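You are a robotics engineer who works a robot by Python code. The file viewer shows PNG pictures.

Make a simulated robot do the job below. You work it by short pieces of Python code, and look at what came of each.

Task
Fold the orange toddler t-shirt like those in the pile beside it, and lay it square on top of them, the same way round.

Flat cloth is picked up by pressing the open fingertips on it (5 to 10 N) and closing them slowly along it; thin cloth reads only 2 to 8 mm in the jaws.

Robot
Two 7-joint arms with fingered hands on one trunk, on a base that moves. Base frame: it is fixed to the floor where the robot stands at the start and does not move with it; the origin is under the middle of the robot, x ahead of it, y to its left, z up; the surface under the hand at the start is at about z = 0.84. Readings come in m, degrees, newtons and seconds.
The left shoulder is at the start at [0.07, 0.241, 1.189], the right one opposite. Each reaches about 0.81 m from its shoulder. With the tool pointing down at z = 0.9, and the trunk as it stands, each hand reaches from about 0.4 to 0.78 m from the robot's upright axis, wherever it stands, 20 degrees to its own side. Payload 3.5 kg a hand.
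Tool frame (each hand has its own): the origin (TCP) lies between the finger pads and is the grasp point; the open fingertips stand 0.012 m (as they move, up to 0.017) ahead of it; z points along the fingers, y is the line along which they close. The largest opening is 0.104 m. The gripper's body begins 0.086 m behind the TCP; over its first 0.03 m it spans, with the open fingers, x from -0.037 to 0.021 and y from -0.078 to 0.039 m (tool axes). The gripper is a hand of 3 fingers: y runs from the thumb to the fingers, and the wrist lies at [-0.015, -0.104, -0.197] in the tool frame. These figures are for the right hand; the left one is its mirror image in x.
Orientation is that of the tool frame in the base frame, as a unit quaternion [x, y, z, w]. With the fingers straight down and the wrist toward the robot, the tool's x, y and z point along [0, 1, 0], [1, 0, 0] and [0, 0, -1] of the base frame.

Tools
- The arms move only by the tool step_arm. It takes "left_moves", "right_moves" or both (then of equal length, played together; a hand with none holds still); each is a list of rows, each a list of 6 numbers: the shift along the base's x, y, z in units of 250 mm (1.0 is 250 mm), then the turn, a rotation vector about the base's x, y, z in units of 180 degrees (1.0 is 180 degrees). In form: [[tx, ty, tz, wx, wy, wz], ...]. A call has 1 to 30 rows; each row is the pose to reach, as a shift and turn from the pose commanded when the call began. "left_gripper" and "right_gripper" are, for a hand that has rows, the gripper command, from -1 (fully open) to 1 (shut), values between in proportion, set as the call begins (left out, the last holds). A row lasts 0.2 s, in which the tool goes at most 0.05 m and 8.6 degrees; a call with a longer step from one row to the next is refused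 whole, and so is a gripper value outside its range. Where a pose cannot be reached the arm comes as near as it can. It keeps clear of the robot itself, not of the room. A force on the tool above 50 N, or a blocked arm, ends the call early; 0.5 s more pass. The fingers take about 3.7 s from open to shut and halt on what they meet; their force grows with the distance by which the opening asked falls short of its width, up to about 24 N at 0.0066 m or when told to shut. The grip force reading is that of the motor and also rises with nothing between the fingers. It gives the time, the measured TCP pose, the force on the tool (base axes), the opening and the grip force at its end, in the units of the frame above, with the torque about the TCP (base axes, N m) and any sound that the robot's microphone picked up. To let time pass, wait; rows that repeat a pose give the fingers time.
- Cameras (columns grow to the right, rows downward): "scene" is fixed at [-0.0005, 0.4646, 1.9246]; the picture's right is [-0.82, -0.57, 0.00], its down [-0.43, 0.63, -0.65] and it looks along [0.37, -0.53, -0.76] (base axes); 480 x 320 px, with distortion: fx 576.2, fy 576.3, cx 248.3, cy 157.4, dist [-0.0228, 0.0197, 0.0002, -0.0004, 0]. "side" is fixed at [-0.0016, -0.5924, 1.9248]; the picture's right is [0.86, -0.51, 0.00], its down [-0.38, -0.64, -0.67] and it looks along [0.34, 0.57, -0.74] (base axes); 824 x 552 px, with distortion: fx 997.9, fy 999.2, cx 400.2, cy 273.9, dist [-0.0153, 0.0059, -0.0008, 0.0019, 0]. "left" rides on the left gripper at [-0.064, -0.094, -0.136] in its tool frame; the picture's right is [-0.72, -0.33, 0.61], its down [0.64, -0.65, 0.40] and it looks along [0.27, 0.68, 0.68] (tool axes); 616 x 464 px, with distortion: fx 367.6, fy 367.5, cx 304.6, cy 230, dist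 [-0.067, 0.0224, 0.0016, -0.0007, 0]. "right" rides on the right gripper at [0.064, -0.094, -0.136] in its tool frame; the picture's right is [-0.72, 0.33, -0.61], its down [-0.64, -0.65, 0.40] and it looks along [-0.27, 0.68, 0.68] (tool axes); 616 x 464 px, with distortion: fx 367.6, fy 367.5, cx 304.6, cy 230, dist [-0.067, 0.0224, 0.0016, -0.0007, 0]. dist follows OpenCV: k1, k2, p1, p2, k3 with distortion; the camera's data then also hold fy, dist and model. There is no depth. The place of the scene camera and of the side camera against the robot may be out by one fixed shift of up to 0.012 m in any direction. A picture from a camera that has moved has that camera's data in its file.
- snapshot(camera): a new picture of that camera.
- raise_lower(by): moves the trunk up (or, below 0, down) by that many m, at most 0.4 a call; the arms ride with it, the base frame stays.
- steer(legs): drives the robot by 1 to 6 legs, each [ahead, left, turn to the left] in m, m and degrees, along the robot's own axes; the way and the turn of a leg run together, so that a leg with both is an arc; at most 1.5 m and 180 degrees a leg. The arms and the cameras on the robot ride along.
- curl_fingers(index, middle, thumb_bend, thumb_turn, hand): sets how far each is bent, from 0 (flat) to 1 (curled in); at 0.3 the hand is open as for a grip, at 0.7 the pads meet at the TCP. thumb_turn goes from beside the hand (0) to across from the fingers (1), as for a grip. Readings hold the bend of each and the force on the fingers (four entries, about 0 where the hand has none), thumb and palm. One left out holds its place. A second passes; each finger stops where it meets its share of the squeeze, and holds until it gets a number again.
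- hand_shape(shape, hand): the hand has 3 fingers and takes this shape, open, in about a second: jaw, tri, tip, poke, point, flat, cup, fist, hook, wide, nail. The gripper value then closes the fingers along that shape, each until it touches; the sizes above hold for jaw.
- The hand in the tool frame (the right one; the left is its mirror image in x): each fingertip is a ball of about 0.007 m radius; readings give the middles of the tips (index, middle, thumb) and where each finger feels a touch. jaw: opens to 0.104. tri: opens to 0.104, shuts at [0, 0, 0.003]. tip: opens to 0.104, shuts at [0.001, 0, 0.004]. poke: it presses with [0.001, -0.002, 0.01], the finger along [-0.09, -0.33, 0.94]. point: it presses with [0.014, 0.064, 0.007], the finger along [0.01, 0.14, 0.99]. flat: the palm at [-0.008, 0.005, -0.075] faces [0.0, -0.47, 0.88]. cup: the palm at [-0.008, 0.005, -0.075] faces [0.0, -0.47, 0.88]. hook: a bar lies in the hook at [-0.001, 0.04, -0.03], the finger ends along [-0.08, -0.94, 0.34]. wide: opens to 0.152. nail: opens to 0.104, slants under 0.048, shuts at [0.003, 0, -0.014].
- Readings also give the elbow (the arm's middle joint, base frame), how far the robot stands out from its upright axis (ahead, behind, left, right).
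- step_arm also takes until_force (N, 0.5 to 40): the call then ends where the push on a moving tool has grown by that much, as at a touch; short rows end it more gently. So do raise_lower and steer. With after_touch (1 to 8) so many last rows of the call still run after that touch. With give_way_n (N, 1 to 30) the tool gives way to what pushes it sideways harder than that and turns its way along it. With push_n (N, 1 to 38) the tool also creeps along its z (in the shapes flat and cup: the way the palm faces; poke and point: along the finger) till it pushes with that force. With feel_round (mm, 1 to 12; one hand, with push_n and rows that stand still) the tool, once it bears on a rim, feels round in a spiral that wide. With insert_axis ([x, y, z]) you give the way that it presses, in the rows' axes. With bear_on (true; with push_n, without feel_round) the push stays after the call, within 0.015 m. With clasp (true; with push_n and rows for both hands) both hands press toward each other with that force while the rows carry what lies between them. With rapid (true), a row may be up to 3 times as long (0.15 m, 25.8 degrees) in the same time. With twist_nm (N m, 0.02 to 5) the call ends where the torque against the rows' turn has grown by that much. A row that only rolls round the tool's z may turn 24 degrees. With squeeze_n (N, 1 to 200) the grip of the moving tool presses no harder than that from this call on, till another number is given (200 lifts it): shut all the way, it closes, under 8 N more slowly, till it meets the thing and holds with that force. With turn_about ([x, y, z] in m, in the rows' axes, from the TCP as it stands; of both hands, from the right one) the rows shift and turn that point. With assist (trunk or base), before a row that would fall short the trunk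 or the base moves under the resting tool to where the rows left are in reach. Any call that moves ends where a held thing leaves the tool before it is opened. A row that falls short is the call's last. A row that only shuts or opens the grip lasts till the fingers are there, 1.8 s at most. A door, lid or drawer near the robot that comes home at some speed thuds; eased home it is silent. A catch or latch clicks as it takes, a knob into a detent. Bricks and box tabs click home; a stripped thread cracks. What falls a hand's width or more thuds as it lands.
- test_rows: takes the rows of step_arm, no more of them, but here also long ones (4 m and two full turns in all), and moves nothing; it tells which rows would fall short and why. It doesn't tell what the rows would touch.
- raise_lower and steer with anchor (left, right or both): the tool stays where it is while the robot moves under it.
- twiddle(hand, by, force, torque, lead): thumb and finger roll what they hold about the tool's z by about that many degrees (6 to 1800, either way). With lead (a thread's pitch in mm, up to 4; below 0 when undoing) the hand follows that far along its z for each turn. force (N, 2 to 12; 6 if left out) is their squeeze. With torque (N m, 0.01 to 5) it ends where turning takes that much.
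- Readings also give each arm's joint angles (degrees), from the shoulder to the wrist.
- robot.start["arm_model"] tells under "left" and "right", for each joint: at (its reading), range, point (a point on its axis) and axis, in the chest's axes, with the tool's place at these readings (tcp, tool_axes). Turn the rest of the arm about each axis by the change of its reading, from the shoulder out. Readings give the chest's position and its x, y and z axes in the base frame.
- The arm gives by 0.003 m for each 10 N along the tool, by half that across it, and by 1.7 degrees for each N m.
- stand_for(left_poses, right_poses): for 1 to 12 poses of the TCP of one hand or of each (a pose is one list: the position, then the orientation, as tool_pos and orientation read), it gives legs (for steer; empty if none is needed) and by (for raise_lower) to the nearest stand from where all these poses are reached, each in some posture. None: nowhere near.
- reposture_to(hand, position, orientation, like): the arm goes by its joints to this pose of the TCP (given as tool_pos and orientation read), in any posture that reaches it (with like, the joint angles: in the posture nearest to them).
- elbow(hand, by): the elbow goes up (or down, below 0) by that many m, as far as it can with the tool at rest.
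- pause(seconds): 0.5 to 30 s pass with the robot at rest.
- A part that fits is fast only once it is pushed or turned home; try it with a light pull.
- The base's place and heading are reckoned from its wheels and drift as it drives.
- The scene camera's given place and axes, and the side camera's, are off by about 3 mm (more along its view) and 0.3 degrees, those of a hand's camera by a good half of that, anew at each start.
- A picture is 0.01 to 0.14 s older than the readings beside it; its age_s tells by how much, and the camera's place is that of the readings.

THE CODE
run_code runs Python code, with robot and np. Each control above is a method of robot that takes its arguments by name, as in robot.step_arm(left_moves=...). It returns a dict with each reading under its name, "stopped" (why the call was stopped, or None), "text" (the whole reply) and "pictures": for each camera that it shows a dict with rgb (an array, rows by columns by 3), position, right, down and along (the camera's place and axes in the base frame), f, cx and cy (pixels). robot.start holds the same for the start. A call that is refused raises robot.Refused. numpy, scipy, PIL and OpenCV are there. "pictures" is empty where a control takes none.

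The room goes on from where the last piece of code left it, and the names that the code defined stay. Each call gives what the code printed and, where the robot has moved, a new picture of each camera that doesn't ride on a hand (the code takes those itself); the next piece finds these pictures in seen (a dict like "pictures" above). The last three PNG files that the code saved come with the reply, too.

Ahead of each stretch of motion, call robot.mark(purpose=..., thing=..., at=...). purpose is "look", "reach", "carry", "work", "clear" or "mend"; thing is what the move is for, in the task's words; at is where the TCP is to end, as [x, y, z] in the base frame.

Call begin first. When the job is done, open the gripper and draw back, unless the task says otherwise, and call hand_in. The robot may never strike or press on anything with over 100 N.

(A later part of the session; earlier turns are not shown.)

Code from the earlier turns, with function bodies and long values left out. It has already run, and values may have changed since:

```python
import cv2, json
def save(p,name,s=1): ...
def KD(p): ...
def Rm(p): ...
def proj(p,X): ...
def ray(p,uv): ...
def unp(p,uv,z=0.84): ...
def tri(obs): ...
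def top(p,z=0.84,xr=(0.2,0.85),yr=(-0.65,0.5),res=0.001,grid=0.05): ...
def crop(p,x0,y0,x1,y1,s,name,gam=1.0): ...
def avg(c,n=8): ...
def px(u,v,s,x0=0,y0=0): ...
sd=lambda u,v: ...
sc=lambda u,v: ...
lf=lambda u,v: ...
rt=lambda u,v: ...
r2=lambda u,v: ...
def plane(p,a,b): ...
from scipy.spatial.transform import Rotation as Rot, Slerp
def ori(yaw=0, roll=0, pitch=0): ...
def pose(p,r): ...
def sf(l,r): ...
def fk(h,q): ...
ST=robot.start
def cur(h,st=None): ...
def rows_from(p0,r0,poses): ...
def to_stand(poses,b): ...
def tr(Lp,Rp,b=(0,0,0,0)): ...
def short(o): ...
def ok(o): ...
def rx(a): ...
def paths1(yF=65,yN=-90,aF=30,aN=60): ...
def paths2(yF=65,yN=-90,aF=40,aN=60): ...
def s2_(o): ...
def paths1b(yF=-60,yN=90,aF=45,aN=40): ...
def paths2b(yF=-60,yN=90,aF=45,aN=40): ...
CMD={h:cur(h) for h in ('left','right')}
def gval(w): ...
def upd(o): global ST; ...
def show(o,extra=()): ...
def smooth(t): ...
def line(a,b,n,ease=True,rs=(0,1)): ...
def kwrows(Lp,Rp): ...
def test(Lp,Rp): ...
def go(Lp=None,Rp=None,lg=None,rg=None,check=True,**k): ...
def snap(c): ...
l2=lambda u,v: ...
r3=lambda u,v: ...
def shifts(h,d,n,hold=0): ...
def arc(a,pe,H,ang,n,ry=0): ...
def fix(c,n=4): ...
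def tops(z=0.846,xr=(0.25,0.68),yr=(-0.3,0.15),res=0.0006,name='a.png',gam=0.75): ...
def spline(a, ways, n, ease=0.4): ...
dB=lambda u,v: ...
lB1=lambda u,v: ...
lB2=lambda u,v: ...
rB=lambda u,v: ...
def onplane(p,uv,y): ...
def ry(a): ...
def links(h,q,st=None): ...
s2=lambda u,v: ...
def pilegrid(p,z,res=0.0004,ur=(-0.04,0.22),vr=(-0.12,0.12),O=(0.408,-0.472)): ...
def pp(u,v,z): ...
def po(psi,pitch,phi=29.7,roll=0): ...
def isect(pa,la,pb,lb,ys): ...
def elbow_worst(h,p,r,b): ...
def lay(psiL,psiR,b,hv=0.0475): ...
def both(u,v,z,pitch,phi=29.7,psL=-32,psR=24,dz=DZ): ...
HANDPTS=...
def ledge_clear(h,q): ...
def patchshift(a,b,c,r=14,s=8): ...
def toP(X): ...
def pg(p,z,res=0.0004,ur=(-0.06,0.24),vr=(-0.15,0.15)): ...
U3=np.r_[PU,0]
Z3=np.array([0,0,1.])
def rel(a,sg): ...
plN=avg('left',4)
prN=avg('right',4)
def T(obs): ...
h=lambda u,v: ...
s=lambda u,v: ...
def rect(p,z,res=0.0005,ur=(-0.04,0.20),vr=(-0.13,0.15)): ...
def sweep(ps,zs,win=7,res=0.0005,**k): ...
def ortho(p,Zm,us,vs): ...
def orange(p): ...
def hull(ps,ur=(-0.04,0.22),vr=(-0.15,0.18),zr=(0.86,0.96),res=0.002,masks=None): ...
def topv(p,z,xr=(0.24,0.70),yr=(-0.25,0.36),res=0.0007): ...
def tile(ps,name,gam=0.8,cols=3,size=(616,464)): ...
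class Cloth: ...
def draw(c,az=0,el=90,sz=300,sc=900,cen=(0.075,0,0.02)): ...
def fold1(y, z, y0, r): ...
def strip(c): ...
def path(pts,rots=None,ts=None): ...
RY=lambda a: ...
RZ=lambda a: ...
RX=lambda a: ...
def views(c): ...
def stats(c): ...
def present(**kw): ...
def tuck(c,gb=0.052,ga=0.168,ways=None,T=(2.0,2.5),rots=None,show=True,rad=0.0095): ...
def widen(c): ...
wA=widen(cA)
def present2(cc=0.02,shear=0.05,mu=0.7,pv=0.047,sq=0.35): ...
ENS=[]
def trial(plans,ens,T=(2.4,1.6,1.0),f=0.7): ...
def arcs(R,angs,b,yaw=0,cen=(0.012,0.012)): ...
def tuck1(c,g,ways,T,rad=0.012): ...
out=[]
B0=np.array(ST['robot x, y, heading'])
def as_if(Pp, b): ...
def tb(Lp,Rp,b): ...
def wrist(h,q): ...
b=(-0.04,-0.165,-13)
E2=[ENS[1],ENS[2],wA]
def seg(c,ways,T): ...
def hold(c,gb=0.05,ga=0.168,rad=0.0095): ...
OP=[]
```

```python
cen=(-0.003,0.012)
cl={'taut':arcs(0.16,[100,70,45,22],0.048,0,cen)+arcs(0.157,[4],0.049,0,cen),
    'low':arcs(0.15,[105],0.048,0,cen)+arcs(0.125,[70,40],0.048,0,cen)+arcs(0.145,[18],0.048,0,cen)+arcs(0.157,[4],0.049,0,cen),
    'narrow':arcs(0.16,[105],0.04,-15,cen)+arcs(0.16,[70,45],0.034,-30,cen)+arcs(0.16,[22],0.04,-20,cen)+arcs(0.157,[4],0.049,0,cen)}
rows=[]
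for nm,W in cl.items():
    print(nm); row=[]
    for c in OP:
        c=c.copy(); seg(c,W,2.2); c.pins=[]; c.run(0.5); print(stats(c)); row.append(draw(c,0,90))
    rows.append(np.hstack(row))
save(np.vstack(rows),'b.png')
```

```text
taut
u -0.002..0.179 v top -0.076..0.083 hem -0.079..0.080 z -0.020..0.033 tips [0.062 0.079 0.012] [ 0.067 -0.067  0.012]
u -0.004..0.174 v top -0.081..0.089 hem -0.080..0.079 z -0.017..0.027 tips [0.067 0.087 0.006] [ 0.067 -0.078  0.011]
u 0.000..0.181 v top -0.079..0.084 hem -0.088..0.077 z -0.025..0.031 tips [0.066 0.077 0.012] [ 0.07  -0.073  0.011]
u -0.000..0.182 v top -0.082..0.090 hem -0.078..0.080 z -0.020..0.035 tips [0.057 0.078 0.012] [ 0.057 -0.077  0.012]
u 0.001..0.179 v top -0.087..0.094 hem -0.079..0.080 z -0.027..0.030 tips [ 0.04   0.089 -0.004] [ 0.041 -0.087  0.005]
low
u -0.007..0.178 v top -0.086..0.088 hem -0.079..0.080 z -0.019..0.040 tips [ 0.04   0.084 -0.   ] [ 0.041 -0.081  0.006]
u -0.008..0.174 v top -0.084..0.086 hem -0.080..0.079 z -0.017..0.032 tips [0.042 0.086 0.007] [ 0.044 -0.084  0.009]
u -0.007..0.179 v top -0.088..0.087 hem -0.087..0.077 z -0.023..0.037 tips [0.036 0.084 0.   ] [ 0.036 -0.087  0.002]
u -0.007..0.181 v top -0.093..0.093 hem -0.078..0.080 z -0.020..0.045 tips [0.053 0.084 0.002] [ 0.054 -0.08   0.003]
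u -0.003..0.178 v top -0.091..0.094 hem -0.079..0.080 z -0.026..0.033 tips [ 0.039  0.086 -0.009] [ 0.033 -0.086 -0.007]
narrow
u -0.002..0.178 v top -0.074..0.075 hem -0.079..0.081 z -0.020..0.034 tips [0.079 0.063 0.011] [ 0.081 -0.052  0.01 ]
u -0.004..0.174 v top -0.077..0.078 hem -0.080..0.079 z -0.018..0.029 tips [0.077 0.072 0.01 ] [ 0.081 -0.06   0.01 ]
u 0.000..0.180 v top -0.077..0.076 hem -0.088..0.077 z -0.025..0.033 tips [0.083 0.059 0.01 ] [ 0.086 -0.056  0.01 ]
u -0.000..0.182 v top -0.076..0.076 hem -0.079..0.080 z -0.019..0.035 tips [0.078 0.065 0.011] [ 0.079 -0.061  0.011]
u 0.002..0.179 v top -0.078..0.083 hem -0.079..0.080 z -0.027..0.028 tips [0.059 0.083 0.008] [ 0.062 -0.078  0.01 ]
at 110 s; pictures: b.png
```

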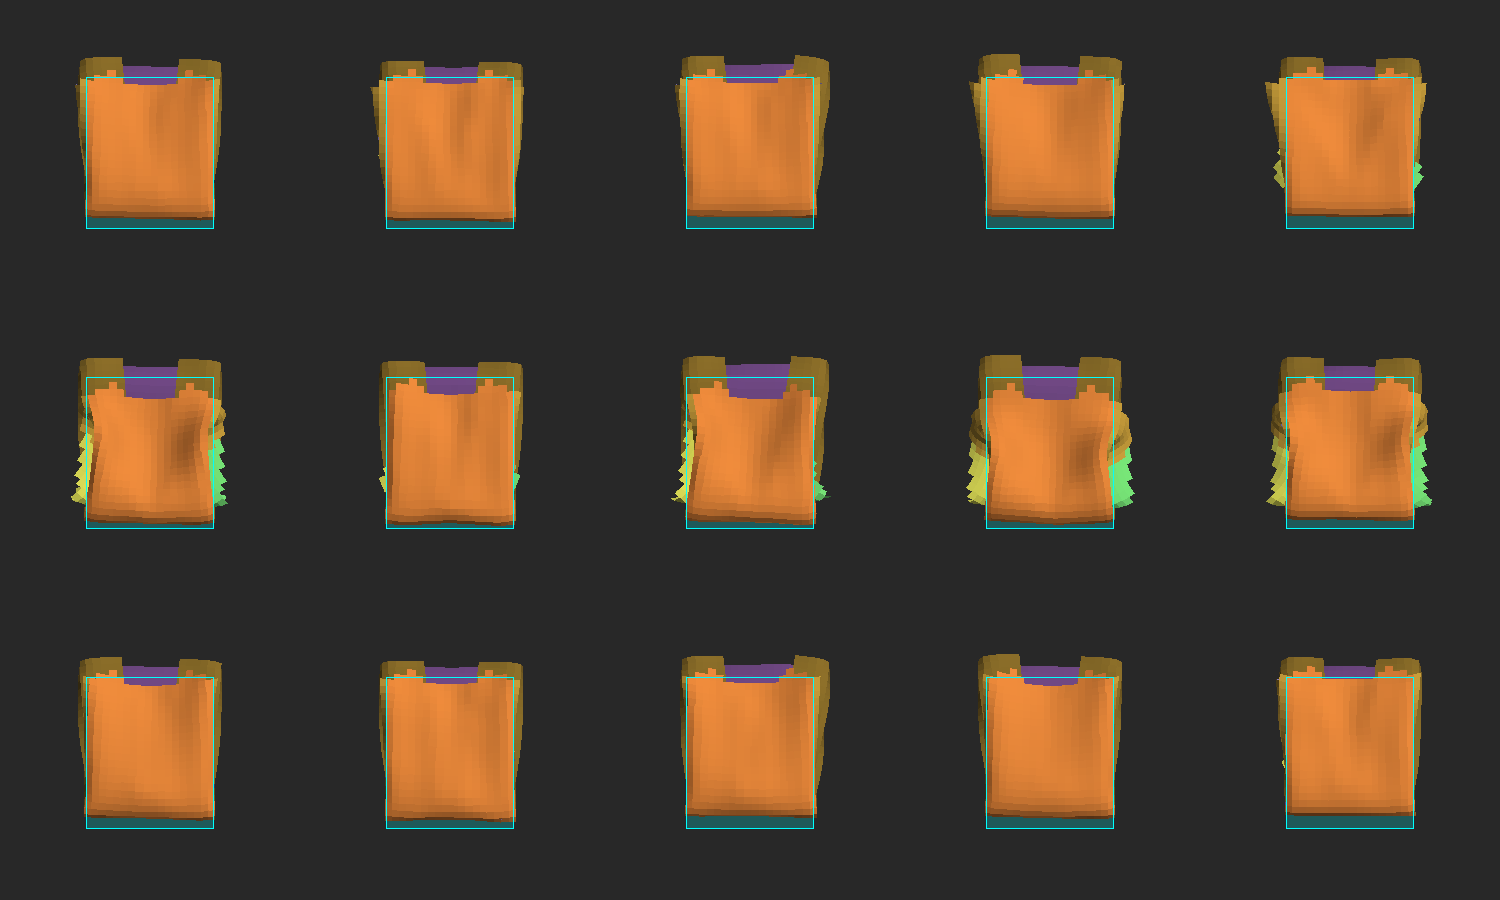

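```python
def arcpose(ang,R,b,yaw,pitch,cen=(0.012,0.909),vc=0.004,psL=-10,psR=-15,roL=-18,roR=18,pL=None):
    u=cen[0]+R*np.cos(np.radians(ang)); z=cen[1]+R*np.sin(np.radians(ang))
    return (pp(u,vc+b,z),po(psL-yaw,pitch if pL is None else pL,roll=roL)),(pp(u,vc-b,z),po(psR+yaw,pitch,roll=roR))
gL=(pp(0.165,0.06,0.915),po(-10,-20,roll=-15)); gR=(pp(0.168,-0.038,0.917),po(-15,-2,roll=18))
pL0=(pp(0.15,0.07,0.96),po(-10,-14,roll=-15)); pR0=(pp(0.15,-0.045,0.96),po(-15,4,roll=18))
cenC=(-0.003,0.909)
seqO=[arcpose(30,0.16,0.048,0,5,pL=-8),arcpose(60,0.16,0.048,0,5,pL=0),arcpose(90,0.16,0.048,0,0),arcpose(115,0.17,0.048,0,-10),arcpose(130,0.18,0.048,0,-20)]
seqC=[arcpose(105,0.16,0.04,15,-5,cenC),arcpose(70,0.16,0.034,30,0,cenC),arcpose(45,0.16,0.034,30,0,cenC),arcpose(22,0.16,0.04,20,0,cenC,pL=-10),arcpose(4,0.157,0.049,0,-2,cenC,pL=-20)]
allL=[pL0,gL]+[s_[0] for s_ in seqO+seqC]; allR=[pR0,gR]+[s_[1] for s_ in seqO+seqC]
for b in [(-0.04,-0.165,-13),(-0.04,-0.165,-16),(-0.035,-0.175,-17)]:
    o=tb(allL,allR,b); print(b,short(o))
    print(np.round([elbow_worst('right',q[0],q[1],(*b,0))[0][1] for q in allR],3))
def wclear(h,q):
    w=wrist(h,q); return np.hypot(max(0.562-0.045*w[1]-w[0],0),max(1.153-w[2],0))
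for a,c in zip(allL,allR): print(toP(a[0]),round(ledge_clear('left',a),3),round(ledge_clear('right',c),3),round(wclear('left',a),3),round(wclear('right',c),3),np.round(wrist('right',c),3))
```

```text
(-0.04, -0.165, -13) ['l:ok', 'r:row 6, 7, 8 (row 6: joint 3, 7 at its end (1 is at the shoulder); short by 0.049 m and 7.0 degrees; another po']
[-0.602 -0.558 -0.606 -0.651 -0.684 -0.698 -0.701 -0.698 -0.655 -0.61  -0.581 -0.573]
(-0.04, -0.165, -16) ['l:ok', 'r:row 6, 7 (row 6: joint 3, 7 at its end (1 is at the shoulder); short by 0.013 m and 2.0 degrees; another postu']
[-0.589 -0.536 -0.594 -0.643 -0.678 -0.694 -0.697 -0.694 -0.646 -0.595 -0.562 -0.555]
(-0.035, -0.175, -17) ['l:ok', 'r:row 6, 7 (row 6: joint 3, 7 at its end (1 is at the shoulder); short by 0.013 m and 2.0 degrees; another postu']
[-0.597 -0.546 -0.602 -0.651 -0.687 -0.703 -0.706 -0.703 -0.655 -0.605 -0.572 -0.564]
[0.15 0.07 0.96] 0.068 0.043 0.158 0.104 [ 0.483 -0.538  1.143]
[0.165 0.06  0.915] 0.095 0.084 0.126 0.084 [ 0.512 -0.513  1.112]
[0.1506 0.052  0.989 ] 0.053 0.02 0.173 0.106 [ 0.48  -0.538  1.17 ]
[0.092  0.052  1.0476] 0.078 0.021 0.248 0.158 [ 0.429 -0.567  1.229]
[0.012 0.052 1.069] 0.145 0.085 0.319 0.215 [ 0.374 -0.599  1.26 ]
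[-0.0598  0.052   1.0631] 0.198 0.134 0.354 0.248 [ 0.342 -0.617  1.269]
[-0.1037  0.052   1.0469] 0.23 0.161 0.363 0.254 [ 0.336 -0.62   1.262]
[-0.0444  0.044   1.0635] 0.189 0.127 0.353 0.242 [ 0.348 -0.634  1.255]
[0.0517 0.038  1.0594] 0.103 0.05 0.271 0.156 [ 0.434 -0.607  1.234]
[0.1101 0.038  1.0221] 0.068 0.023 0.219 0.104 [ 0.484 -0.578  1.197]
[0.1453 0.044  0.9689] 0.07 0.037 0.168 0.082 [ 0.505 -0.555  1.149]
[0.1536 0.053  0.92  ] 0.094 0.081 0.138 0.091 [ 0.503 -0.526  1.115]
at 110 s; pictures: scene, side
```

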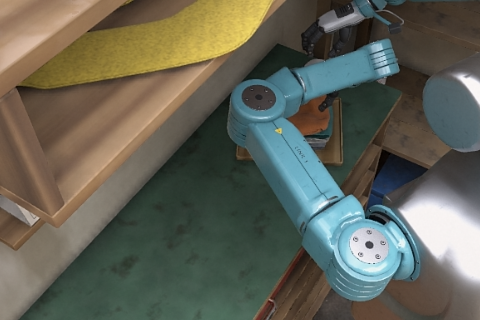

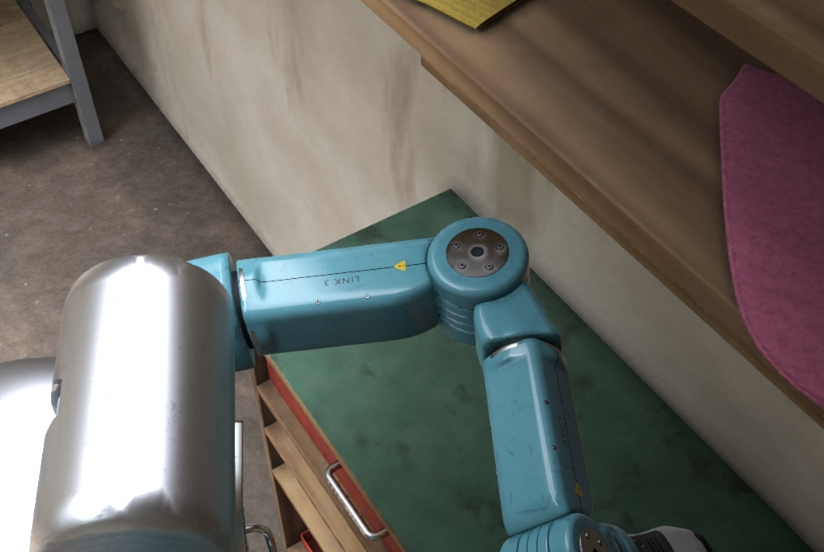

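```python
seqO=[arcpose(28,0.157,0.048,0,12,pL=-8),arcpose(58,0.157,0.048,3,14,pL=4),arcpose(90,0.16,0.048,8,10),arcpose(115,0.17,0.048,10,8),arcpose(130,0.18,0.048,12,8)]
seqC=[arcpose(105,0.162,0.04,22,6,cenC),arcpose(72,0.16,0.034,32,6,cenC),arcpose(45,0.16,0.034,32,8,cenC,pL=0),arcpose(22,0.16,0.04,22,4,cenC,pL=-10),arcpose(4,0.157,0.049,5,-2,cenC,pL=-20)]
allL=[pL0,gL]+[s_[0] for s_ in seqO+seqC]; allR=[pR0,gR]+[s_[1] for s_ in seqO+seqC]
for b in [(-0.04,-0.165,-13),(-0.04,-0.16,-16),(-0.035,-0.155,-19)]:
    o=tb(allL,allR,b); print(b,short(o))
    print(np.round([elbow_worst('right',q[0],q[1],(*b,0))[0][1] for q in allR],3))
print([round(ledge_clear('right',c),3) for c in allR])
RP=Rot.from_euler('z',-29.7,degrees=True)
def m_hold(c,g=((0.168,0.052),(0.166,-0.058)),G=None,rad=0.0095):
    G=G or (gL,gR); c=c.copy(); gs=[c.grab(np.where(np.hypot(c.uv[:,0]-a,c.uv[:,1]-b)<rad)[0]) for a,b in g]; c.pins=[x[0] for x in gs]
    c.off=[]; ps=[]
    for (pin,cc),q in zip(gs,G):
        Rh=RP*q[1]; up=Rot.from_rotvec(-Rh.apply([1,0,0])*np.radians(75)); c.off.append(Rh.inv()*up)
        ps.append(path([cc,cc+[-0.004,0,0.012]],[Rot.identity(),up]))
    c.run(0.4,ps); c.cp=[f(1)[0] for f in ps]; c.cr=[f(1)[1] for f in ps]; return c
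def m_seg(c,seq,T):
    ps=[path([c.cp[i]]+[toP(s_[i][0])-[0,0.004,0.897] for s_ in seq],[c.cr[i]]+[RP*s_[i][1]*c.off[i] for s_ in seq]) for i in (0,1)]
    c.run(T,ps); c.cp=[f(1)[0] for f in ps]; c.cr=[f(1)[1] for f in ps]
r1=[];r2=[];OP=[]
for w in E2:
    c=m_hold(w); m_seg(c,seqO,2.4); c.run(0.2); OP.append(c.copy()); r1.append(draw(c,180,25,cen=(0.05,0,0.06))); m_seg(c,seqC,2.2); c.pins=[]; c.run(0.5); print(stats(c)); r2.append(draw(c))
save(np.vstack([np.hstack(r1),np.hstack(r2)]),'b.png')
```

```text
(-0.04, -0.165, -13) ['l:row 6, 7, 8 (row 6: joint 2 at its end (1 is at the shoulder); short by 0.026 m and 1.0 degrees; another postu', 'r:ok']
[-0.602 -0.558 -0.624 -0.666 -0.697 -0.714 -0.718 -0.708 -0.667 -0.628 -0.592 -0.569]
(-0.04, -0.16, -16) ['l:row 6, 7, 8 (row 6: joint 2 at its end (1 is at the shoulder); short by 0.009 m and 0.0 degrees; another postu', 'r:ok']
[-0.585 -0.532 -0.609 -0.655 -0.688 -0.707 -0.713 -0.7   -0.655 -0.611 -0.569 -0.545]
(-0.035, -0.155, -19) ['l:row 7 (row 7: joint 2 at its end (1 is at the shoulder); short by 0.043 m and 2.0 degrees; another posture of ', 'r:ok']
[-0.57  -0.508 -0.597 -0.645 -0.68  -0.7   -0.707 -0.692 -0.644 -0.597 -0.55  -0.522]
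[0.043, 0.084, 0.038, 0.032, 0.089, 0.151, 0.192, 0.138, 0.063, 0.021, 0.044, 0.081]
u -0.001..0.179 v top -0.073..0.078 hem -0.079..0.080 z -0.020..0.033 tips [0.077 0.067 0.011] [ 0.076 -0.06   0.011]
u -0.001..0.174 v top -0.075..0.079 hem -0.080..0.079 z -0.018..0.028 tips [0.079 0.071 0.01 ] [ 0.085 -0.064  0.01 ]
u 0.002..0.181 v top -0.075..0.078 hem -0.088..0.077 z -0.025..0.031 tips [0.08  0.065 0.011] [ 0.087 -0.058  0.01 ]
u 0.001..0.182 v top -0.076..0.081 hem -0.079..0.080 z -0.020..0.035 tips [0.071 0.077 0.012] [ 0.077 -0.068  0.012]
u 0.004..0.179 v top -0.078..0.087 hem -0.079..0.080 z -0.027..0.029 tips [0.056 0.087 0.007] [ 0.066 -0.078  0.011]
at 110 s; pictures: scene, side, b.png
```

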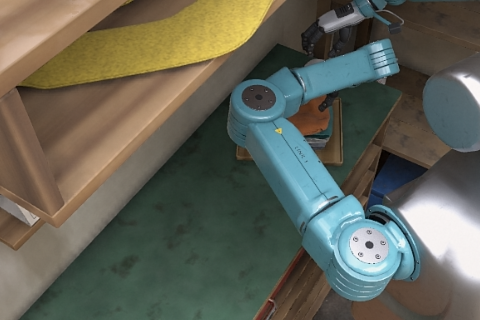

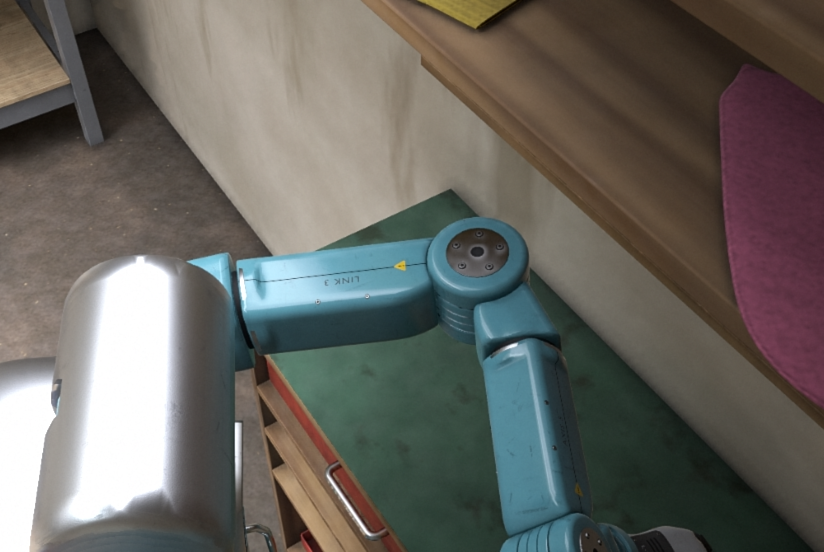

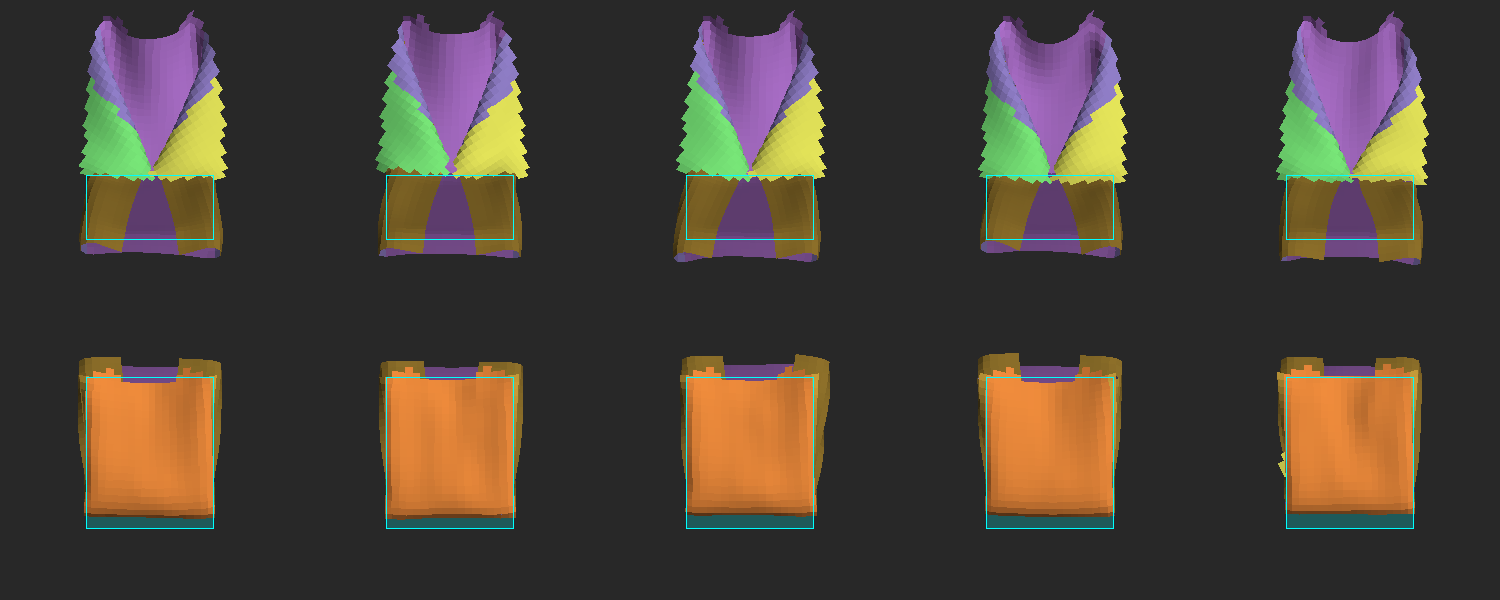

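```python
def mk(pT=0,psT=-18,roR=12,pR=6):
    sO=[arcpose(28,0.157,0.048,0,12,pL=-8),arcpose(58,0.157,0.048,3,14,pL=3,psL=-12,roR=16),arcpose(90,0.16,0.048,8,10,pL=3,psL=psT+3,roR=roR),arcpose(115,0.17,0.048,10,pR,pL=pT,psL=psT,roR=roR),arcpose(130,0.18,0.048,12,pR,pL=pT,psL=psT,roR=roR)]
    sC=[arcpose(105,0.162,0.04,22,6,cenC,pL=0,psL=psT,roR=roR),arcpose(72,0.16,0.034,32,8,cenC,pL=0,psL=-15,roR=roR+2),arcpose(45,0.158,0.034,32,13,cenC,pL=0,psL=-15,roR=15),arcpose(22,0.16,0.04,22,6,cenC,pL=-10,psL=-13),arcpose(4,0.157,0.049,5,-2,cenC,pL=-20)]
    return sO,sC
for kw in (dict(),dict(pT=-4,psT=-22,roR=10,pR=4)):
    seqO,seqC=mk(**kw)
    allL=[pL0,gL]+[s_[0] for s_ in seqO+seqC]; allR=[pR0,gR]+[s_[1] for s_ in seqO+seqC]
    for b in [(-0.04,-0.16,-16),(-0.04,-0.155,-17)]:
        o=tb(allL,allR,b); print(b,short(o))
        print(np.round([elbow_worst('right',q[0],q[1],(*b,0))[0][1] for q in allR],3))
    print([round(ledge_clear('right',c),3) for c in allR])
```

```text
(-0.04, -0.16, -16) ['l:row 7 (row 7: joint 2 at its end (1 is at the shoulder); short by 0.01 m and 0.0 degrees; another posture of t', 'r:ok']
[-0.585 -0.532 -0.609 -0.656 -0.69  -0.707 -0.713 -0.701 -0.662 -0.629 -0.577 -0.545]
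(-0.04, -0.155, -17) ['l:row 7 (row 7: joint 2 at its end (1 is at the shoulder); short by 0.009 m and 0.0 degrees; another posture of ', 'r:ok']
[-0.575 -0.518 -0.601 -0.649 -0.684 -0.701 -0.707 -0.696 -0.654 -0.62  -0.565 -0.531]
[0.043, 0.084, 0.038, 0.034, 0.092, 0.152, 0.193, 0.141, 0.067, 0.029, 0.047, 0.081]
(-0.04, -0.16, -16) ['l:ok', 'r:ok']
[-0.585 -0.532 -0.609 -0.656 -0.691 -0.706 -0.712 -0.702 -0.663 -0.629 -0.577 -0.545]
(-0.04, -0.155, -17) ['l:ok', 'r:ok']
[-0.575 -0.518 -0.601 -0.649 -0.685 -0.7   -0.707 -0.696 -0.656 -0.62  -0.565 -0.531]
[0.043, 0.084, 0.038, 0.034, 0.093, 0.151, 0.192, 0.142, 0.067, 0.029, 0.047, 0.081]
at 110 s; pictures: scene, side
```

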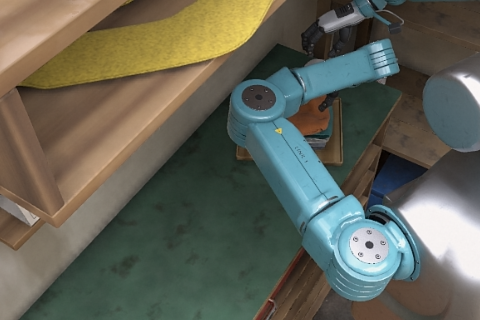

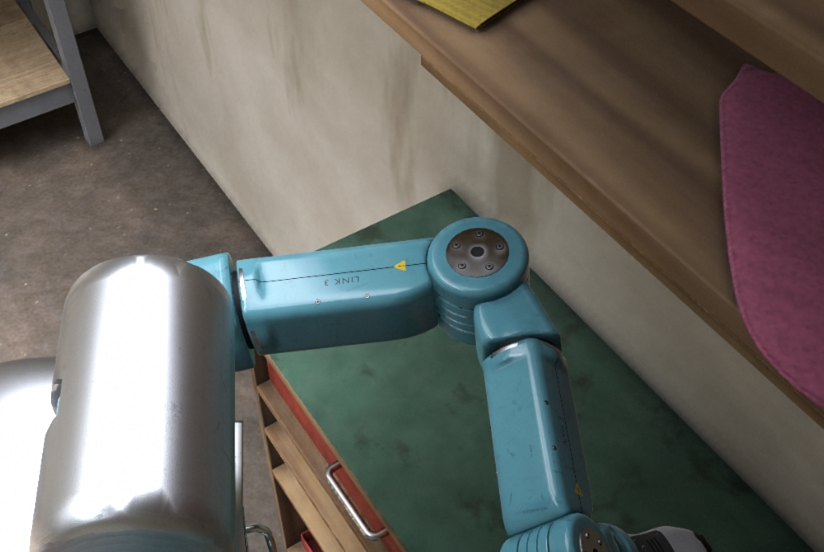

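```python
robot.mark(purpose='mend',thing='orange t-shirt: stand to reach its collar',at=[float(x) for x in CMD['right'][0]])
o=upd(robot.steer(legs=[[0.0224,0.0147,9.2]],anchor='both')); show(o)
B0=np.array(ST['robot x, y, heading']); print(B0,ST['right_elbow'],ST['left_elbow'],ST['chest position'])
for h in ('left','right'): CMD[h]=cur(h)
plO=avg('left',3); prO=avg('right',3)
save(np.hstack([pg(plN,0.92,0.0005),pg(plO,0.92,0.0005),pg(prO,0.92,0.0005)]),'s.png')
```

```text
t 111.5 stopped None
left [0.398, -0.3768, 1.0302] F [0.1, 0.0, 0.0] open 0.0405 gf 0.0 ff [0.1, 0.1, 0.1, 0.0, 0.0, 0.1] tips [[-0.005, 0.0272, 0.0048], [0.0111, 0.0272, 0.003], [0.0001, -0.0274, 0.0033]]
right [0.4614, -0.5311, 1.0296] F [0.1, 0.5, -0.2] open 0.0395 gf 0.0 ff [0.1, 0.1, 0.0, 0.1, 0.1, 0.1] tips [[0.0056, 0.0262, 0.0039], [-0.0114, 0.0277, 0.0036], [0.0005, -0.0279, 0.0031]]
[ -0.0391  -0.1565 -16.5   ] [0.097, -0.653, 1.302] [0.352, -0.101, 1.223] [0.0064, -0.1723, 1.1924]
at 112 s; pictures: scene, side, s.png
```

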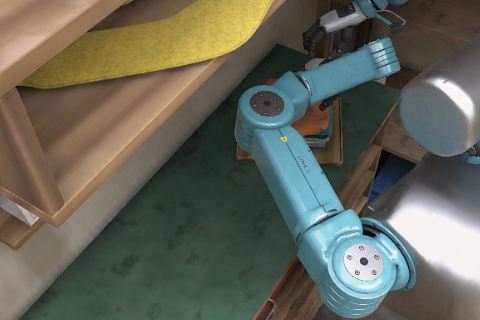

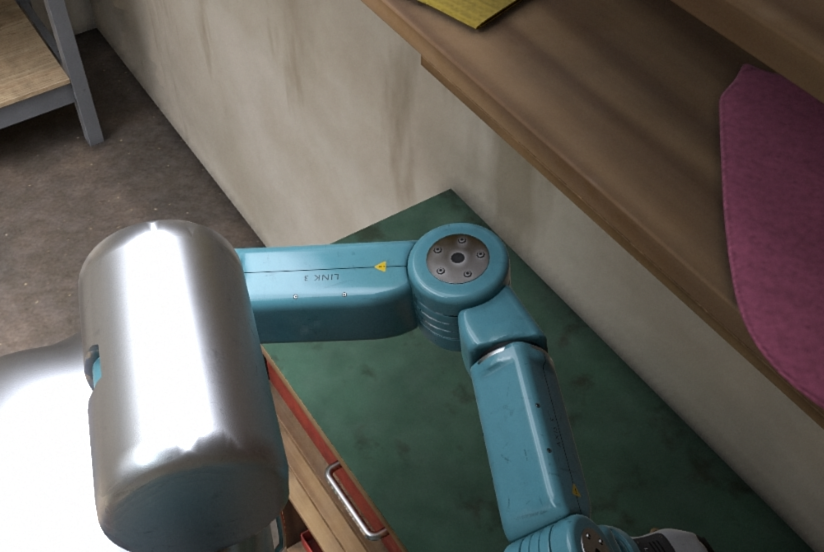

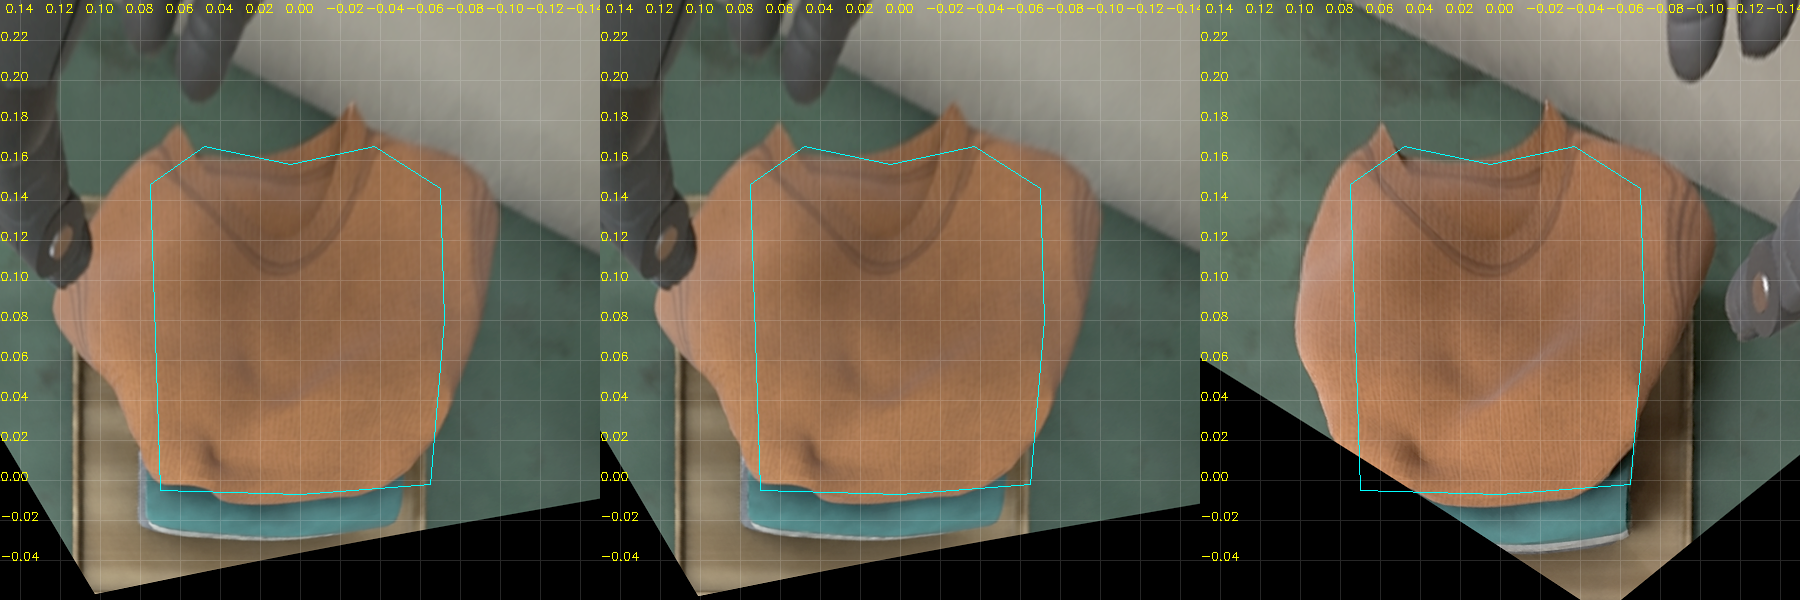

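```python
pL0=(pp(0.160,0.066,0.955),po(-10,-18,roll=-15)); pR0=(pp(0.156,-0.042,0.955),po(-15,0,roll=18))
Lp=spline(CMD['left'],[(pp(0.11,0.08,1.0),po(-22,-4,roll=-8)),pL0],9); Rp=spline(CMD['right'],[(pp(0.10,-0.06,0.995),po(0,9,roll=10)),pR0],9)
print([round(ledge_clear('right',c),3) for c in Rp],[round(wclear('right',c),3) for c in Rp])
robot.mark(purpose='mend',thing='collar corners of the orange t-shirt',at=[float(x) for x in pR0[0]])
o=go(Lp,Rp,lg=gval(0.034),rg=gval(0.034)); show(o); print(ST['right_elbow'],ST['left_elbow'])
plP=avg('left',4); prP=avg('right',4)
save((255*(plP['rgb']/255.)**0.8).astype(np.uint8),'l.png',2); save((255*(prP['rgb']/255.)**0.8).astype(np.uint8),'r.png',2)
print(toP(plP['position']),toP(prP['position']))
```

```text
[0.085, 0.074, 0.057, 0.045, 0.045, 0.042, 0.041, 0.04, 0.046] [np.float64(0.223), np.float64(0.208), np.float64(0.19), np.float64(0.171), np.float64(0.153), np.float64(0.134), np.float64(0.116), np.float64(0.1), np.float64(0.088)]
t 113.8 stopped None
left [0.5151, -0.3351, 0.9547] F [-1.8, -0.7, -1.6] open 0.0333 gf 0.1 ff [0.1, 0.0, 0.1, 0.0, 0.0, 0.0] tips [[-0.0062, 0.0233, 0.0037], [0.0111, 0.0238, 0.0045], [-0.0004, -0.0248, 0.0033]]
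right [0.565, -0.4306, 0.9551] F [-0.5, 0.1, 1.3] open 0.0345 gf 0.2 ff [0.1, 0.0, 0.0, 0.1, 0.0, 0.0] tips [[0.0063, 0.0244, 0.0048], [-0.011, 0.0244, 0.0036], [0.0001, -0.0236, 0.0029]]
[0.233, -0.529, 1.234] [0.387, -0.007, 1.148]
[0.1065 0.057  1.1223] [ 0.0815 -0.0023  1.1105]
at 114 s; pictures: scene, side, l.png, r.png
```

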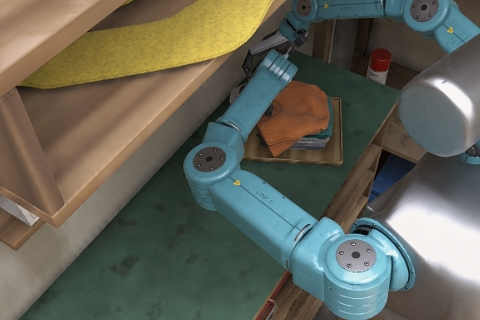

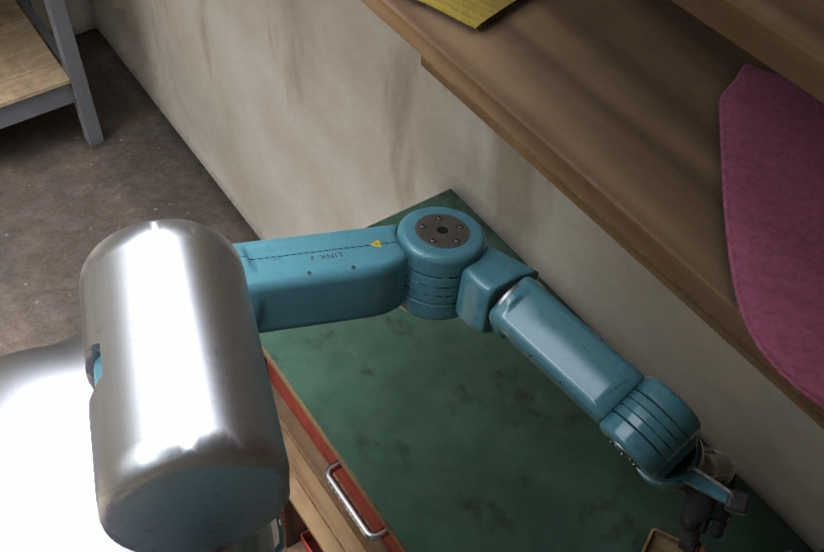

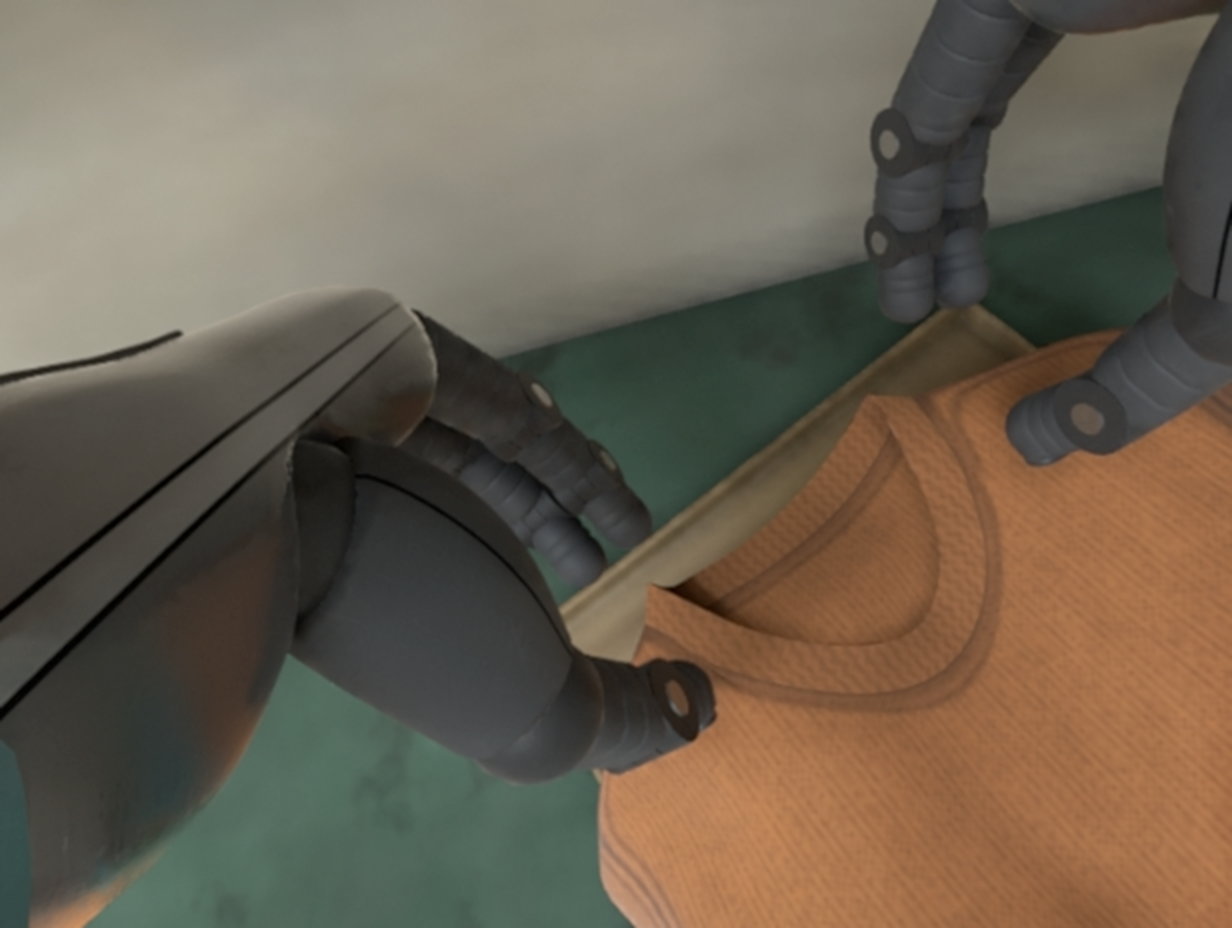

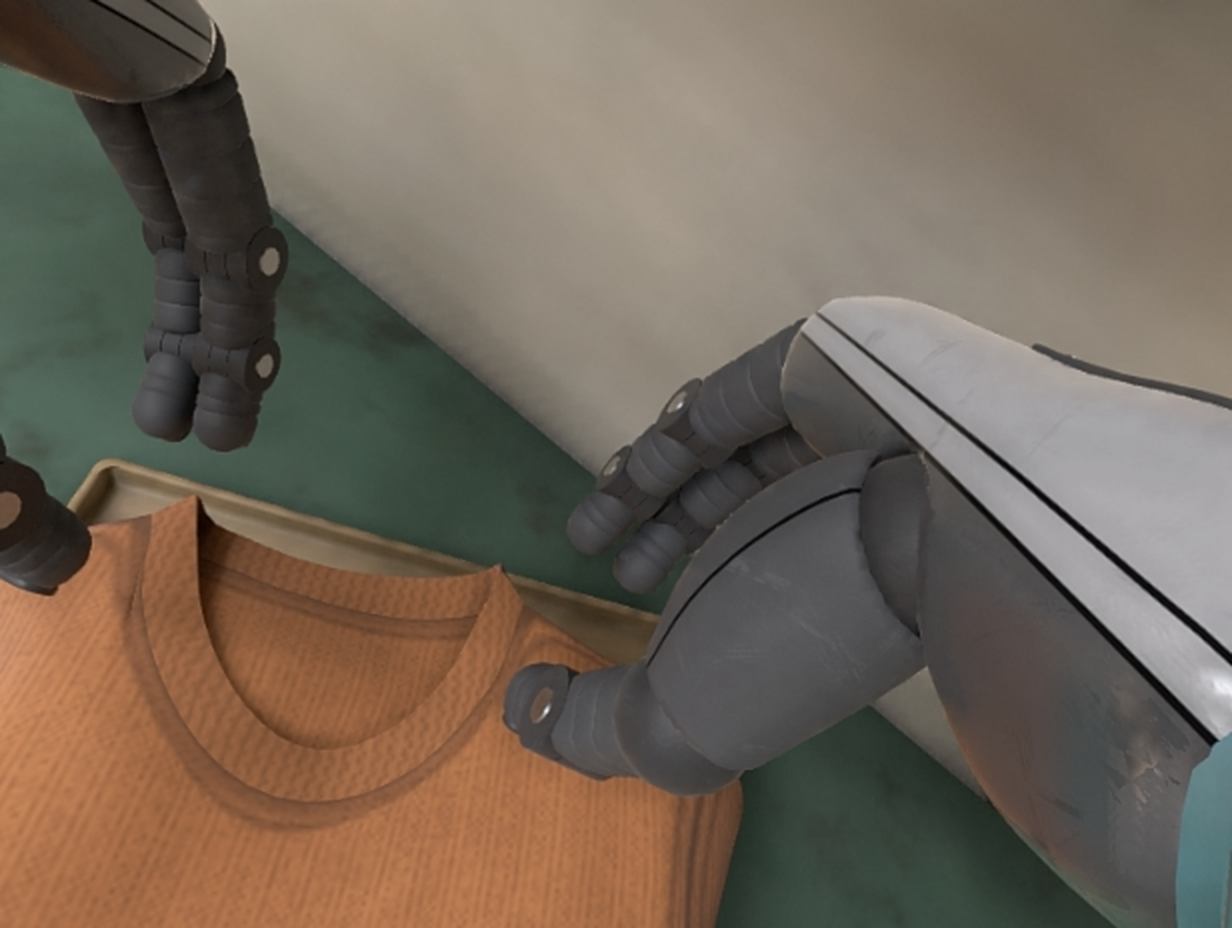

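```python
h2=lambda u,v: px(u,v,2); h=lambda u,v: px(u,v,1.5)
print('collar L',T([(plP,h2(648,584)),(prP,h2(196,495)),(plN,h(489,410)),(prN,h(275,240))]))
print('collar R',T([(plP,h2(868,394)),(prP,h2(501,564)),(plN,h(529,291)),(prN,h(363,334))]))
print('seam L',T([(plP,h2(645,627)),(prP,h2(152,513))]))
print('seam R',T([(plP,h2(918,398)),(prP,h2(522,598))]))
zs=np.arange(0.89,0.94,0.001)
def table(Zm,Q,us,vs,ur,vr,th=0.5):
    cols=[np.argmin(abs(vs-v)) for v in vr]
    print('     ',' '.join('%6.3f'%vs[c] for c in cols))
    for u in ur:
        r_=np.argmin(abs(us-u)); print('%5.3f'%u,' '.join(('%6.3f'%Zm[r_,c] if Q[r_,c]>th else '     .') for c in cols))
Zm,Q,us,vs=sweep([plP,prP],zs,win=7,ur=(0.08,0.20),vr=(-0.11,0.13))
table(Zm,Q,us,vs,np.arange(0.18,0.10,-0.01),np.arange(0.10,-0.091,-0.01))
def tips(h,q,st=None):
    st=st or ST; return [toP(q[0]+q[1].apply(t)) for t in st[h+'_fingertips']]
print(tips('left',gL)); print(tips('right',gR))
save(np.hstack([pg(plP,0.918,0.0003,(0.08,0.22),(-0.11,0.13)),pg(prP,0.918,0.0003,(0.08,0.22),(-0.11,0.13))]),'s.png')
```

```text
collar L (array([0.1751, 0.0599, 0.9198]), array([0.0024, 0.0022, 0.0014, 0.0017]))
collar R (array([ 0.1768, -0.0227,  0.9268]), array([0.002 , 0.0021, 0.0017, 0.0016]))
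seam L (array([0.1704, 0.0709, 0.9058]), array([0.0008, 0.0008]))
seam R (array([ 0.1687, -0.0323,  0.9216]), array([0.0008, 0.0008]))
       0.100  0.090  0.080  0.070  0.060  0.050  0.040  0.030  0.020  0.010 -0.000 -0.010 -0.020 -0.030 -0.040 -0.050 -0.060 -0.070 -0.080 -0.090
0.180      .      .      .  0.925  0.904  0.896  0.891      .      .      .      .  0.901  0.905      .      .      .  0.939  0.939      .      .
0.170      .      .      .  0.906  0.908  0.908  0.898      .      .  0.897  0.897  0.897  0.909  0.911  0.910  0.907      .      .      .      .
0.160      .      .      .      .  0.909  0.909  0.903  0.901  0.900  0.899  0.897  0.896  0.904  0.907  0.913      .      .      .      .      .
0.150      .      .  0.911      .      .  0.910  0.910  0.906  0.905  0.902  0.900  0.899  0.902  0.905      .      .      .      .      .      .
0.140      .      .      .      .      .  0.913  0.913  0.910  0.908  0.905  0.902  0.900  0.902  0.904      .      .      .      .      .      .
0.130      .      .      .      .  0.916  0.915  0.914  0.912  0.908  0.903  0.901  0.901  0.902  0.904  0.921  0.910      .      .      .      .
0.120      .      .      .      .  0.918  0.917  0.915  0.913  0.909  0.904  0.901  0.901  0.901  0.904  0.907  0.909      .      .      .      .
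0.110      .      .      .      .      .  0.919  0.916  0.913  0.907  0.904  0.901  0.901  0.902  0.905  0.907  0.909  0.912      .      .      .
[array([0.1852, 0.0492, 0.9066]), array([0.1867, 0.0654, 0.9006]), array([0.1405, 0.0629, 0.9194])]
[array([ 0.193 , -0.0367,  0.9115]), array([ 0.1884, -0.053 ,  0.9076]), array([ 0.1452, -0.0312,  0.917 ])]
at 114 s; pictures: s.png
```

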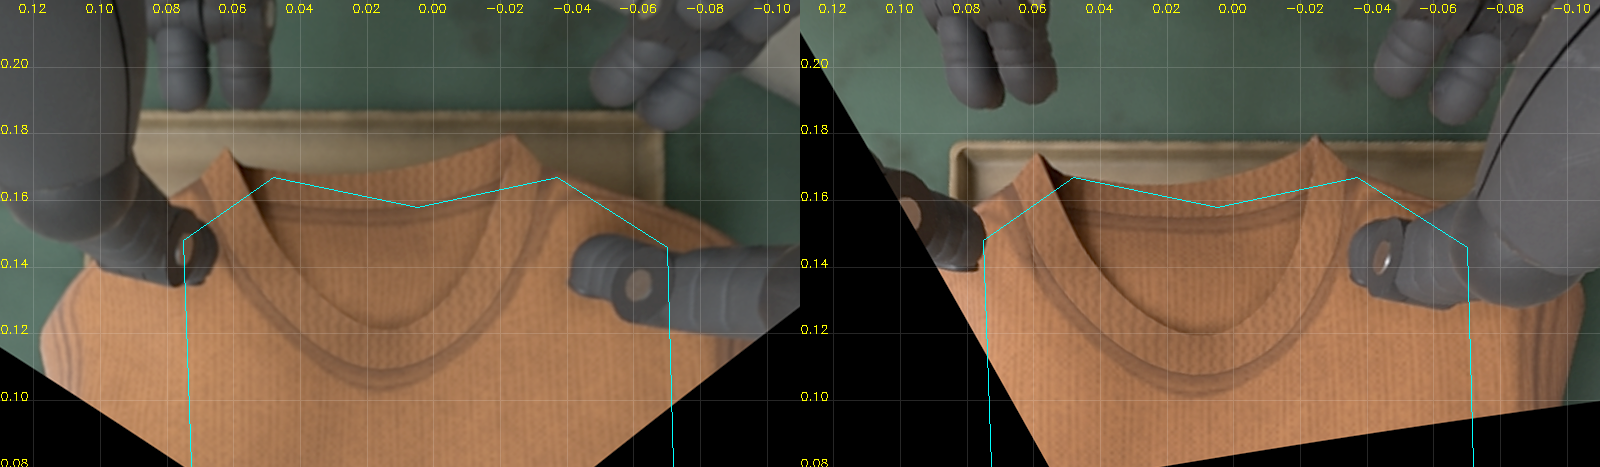

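```python
gL=(pp(0.166,0.064,0.9195),po(-8,-20,roll=-15)); gR=(pp(0.166,-0.038,0.921),po(-15,-3,roll=18))
TP={'left':[[-0.006,0.0185,0.004],[0.011,0.0185,0.004],[0,-0.0197,0.003]],'right':[[0.006,0.0185,0.004],[-0.011,0.0185,0.004],[0,-0.0197,0.003]]}
for h_,g in (('left',gL),('right',gR)): print([toP(g[0]+g[1].apply(t)) for t in TP[h_]])
print(wclear('right',gR))
Lp=spline(CMD['left'],[(gL[0]+U3*0.003+Z3*0.014,gL[1]),gL],6); Rp=spline(CMD['right'],[(gR[0]+U3*0.002+Z3*0.014,gR[1]),gR],6)
robot.mark(purpose='mend',thing='collar corners of the orange t-shirt',at=[float(x) for x in gR[0]])
o=go(Lp,Rp,lg=gval(0.023),rg=gval(0.023)); show(o); print(ST['right_elbow'],ST['left_elbow'])
plQ=avg('left',3); prQ=avg('right',3)
crop(plQ,216,90,616,400,3,'l.png',0.8); crop(prQ,0,110,400,420,3,'r.png',0.8)
```

```text
[array([0.1819, 0.0547, 0.912 ]), array([0.1826, 0.071 , 0.9071]), array([0.1464, 0.0659, 0.9228])]
[array([ 0.1852, -0.0358,  0.9165]), array([ 0.1806, -0.0514,  0.9117]), array([ 0.1469, -0.0322,  0.9207])]
0.07990205218157631
t 115.5 stopped None
left [0.5208, -0.334, 0.9195] F [-1.1, -0.3, -1.8] open 0.0227 gf 0.2 ff [0.0, 0.1, 0.0, 0.0, 0.0, 0.1] tips [[-0.0059, 0.0177, 0.0037], [0.0108, 0.0192, 0.0033], [-0.0002, -0.0199, 0.0034]]
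right [0.5717, -0.4224, 0.921] F [0.1, 0.4, 1.4] open 0.024 gf 0.0 ff [0.0, 0.0, 0.1, 0.0, 0.0, 0.0] tips [[0.0058, 0.0175, 0.0034], [-0.0104, 0.0184, 0.004], [-0.0005, -0.0205, 0.0026]]
[0.244, -0.508, 1.191] [0.383, -0.01, 1.131]
at 115 s; pictures: scene, side, l.png, r.png
```

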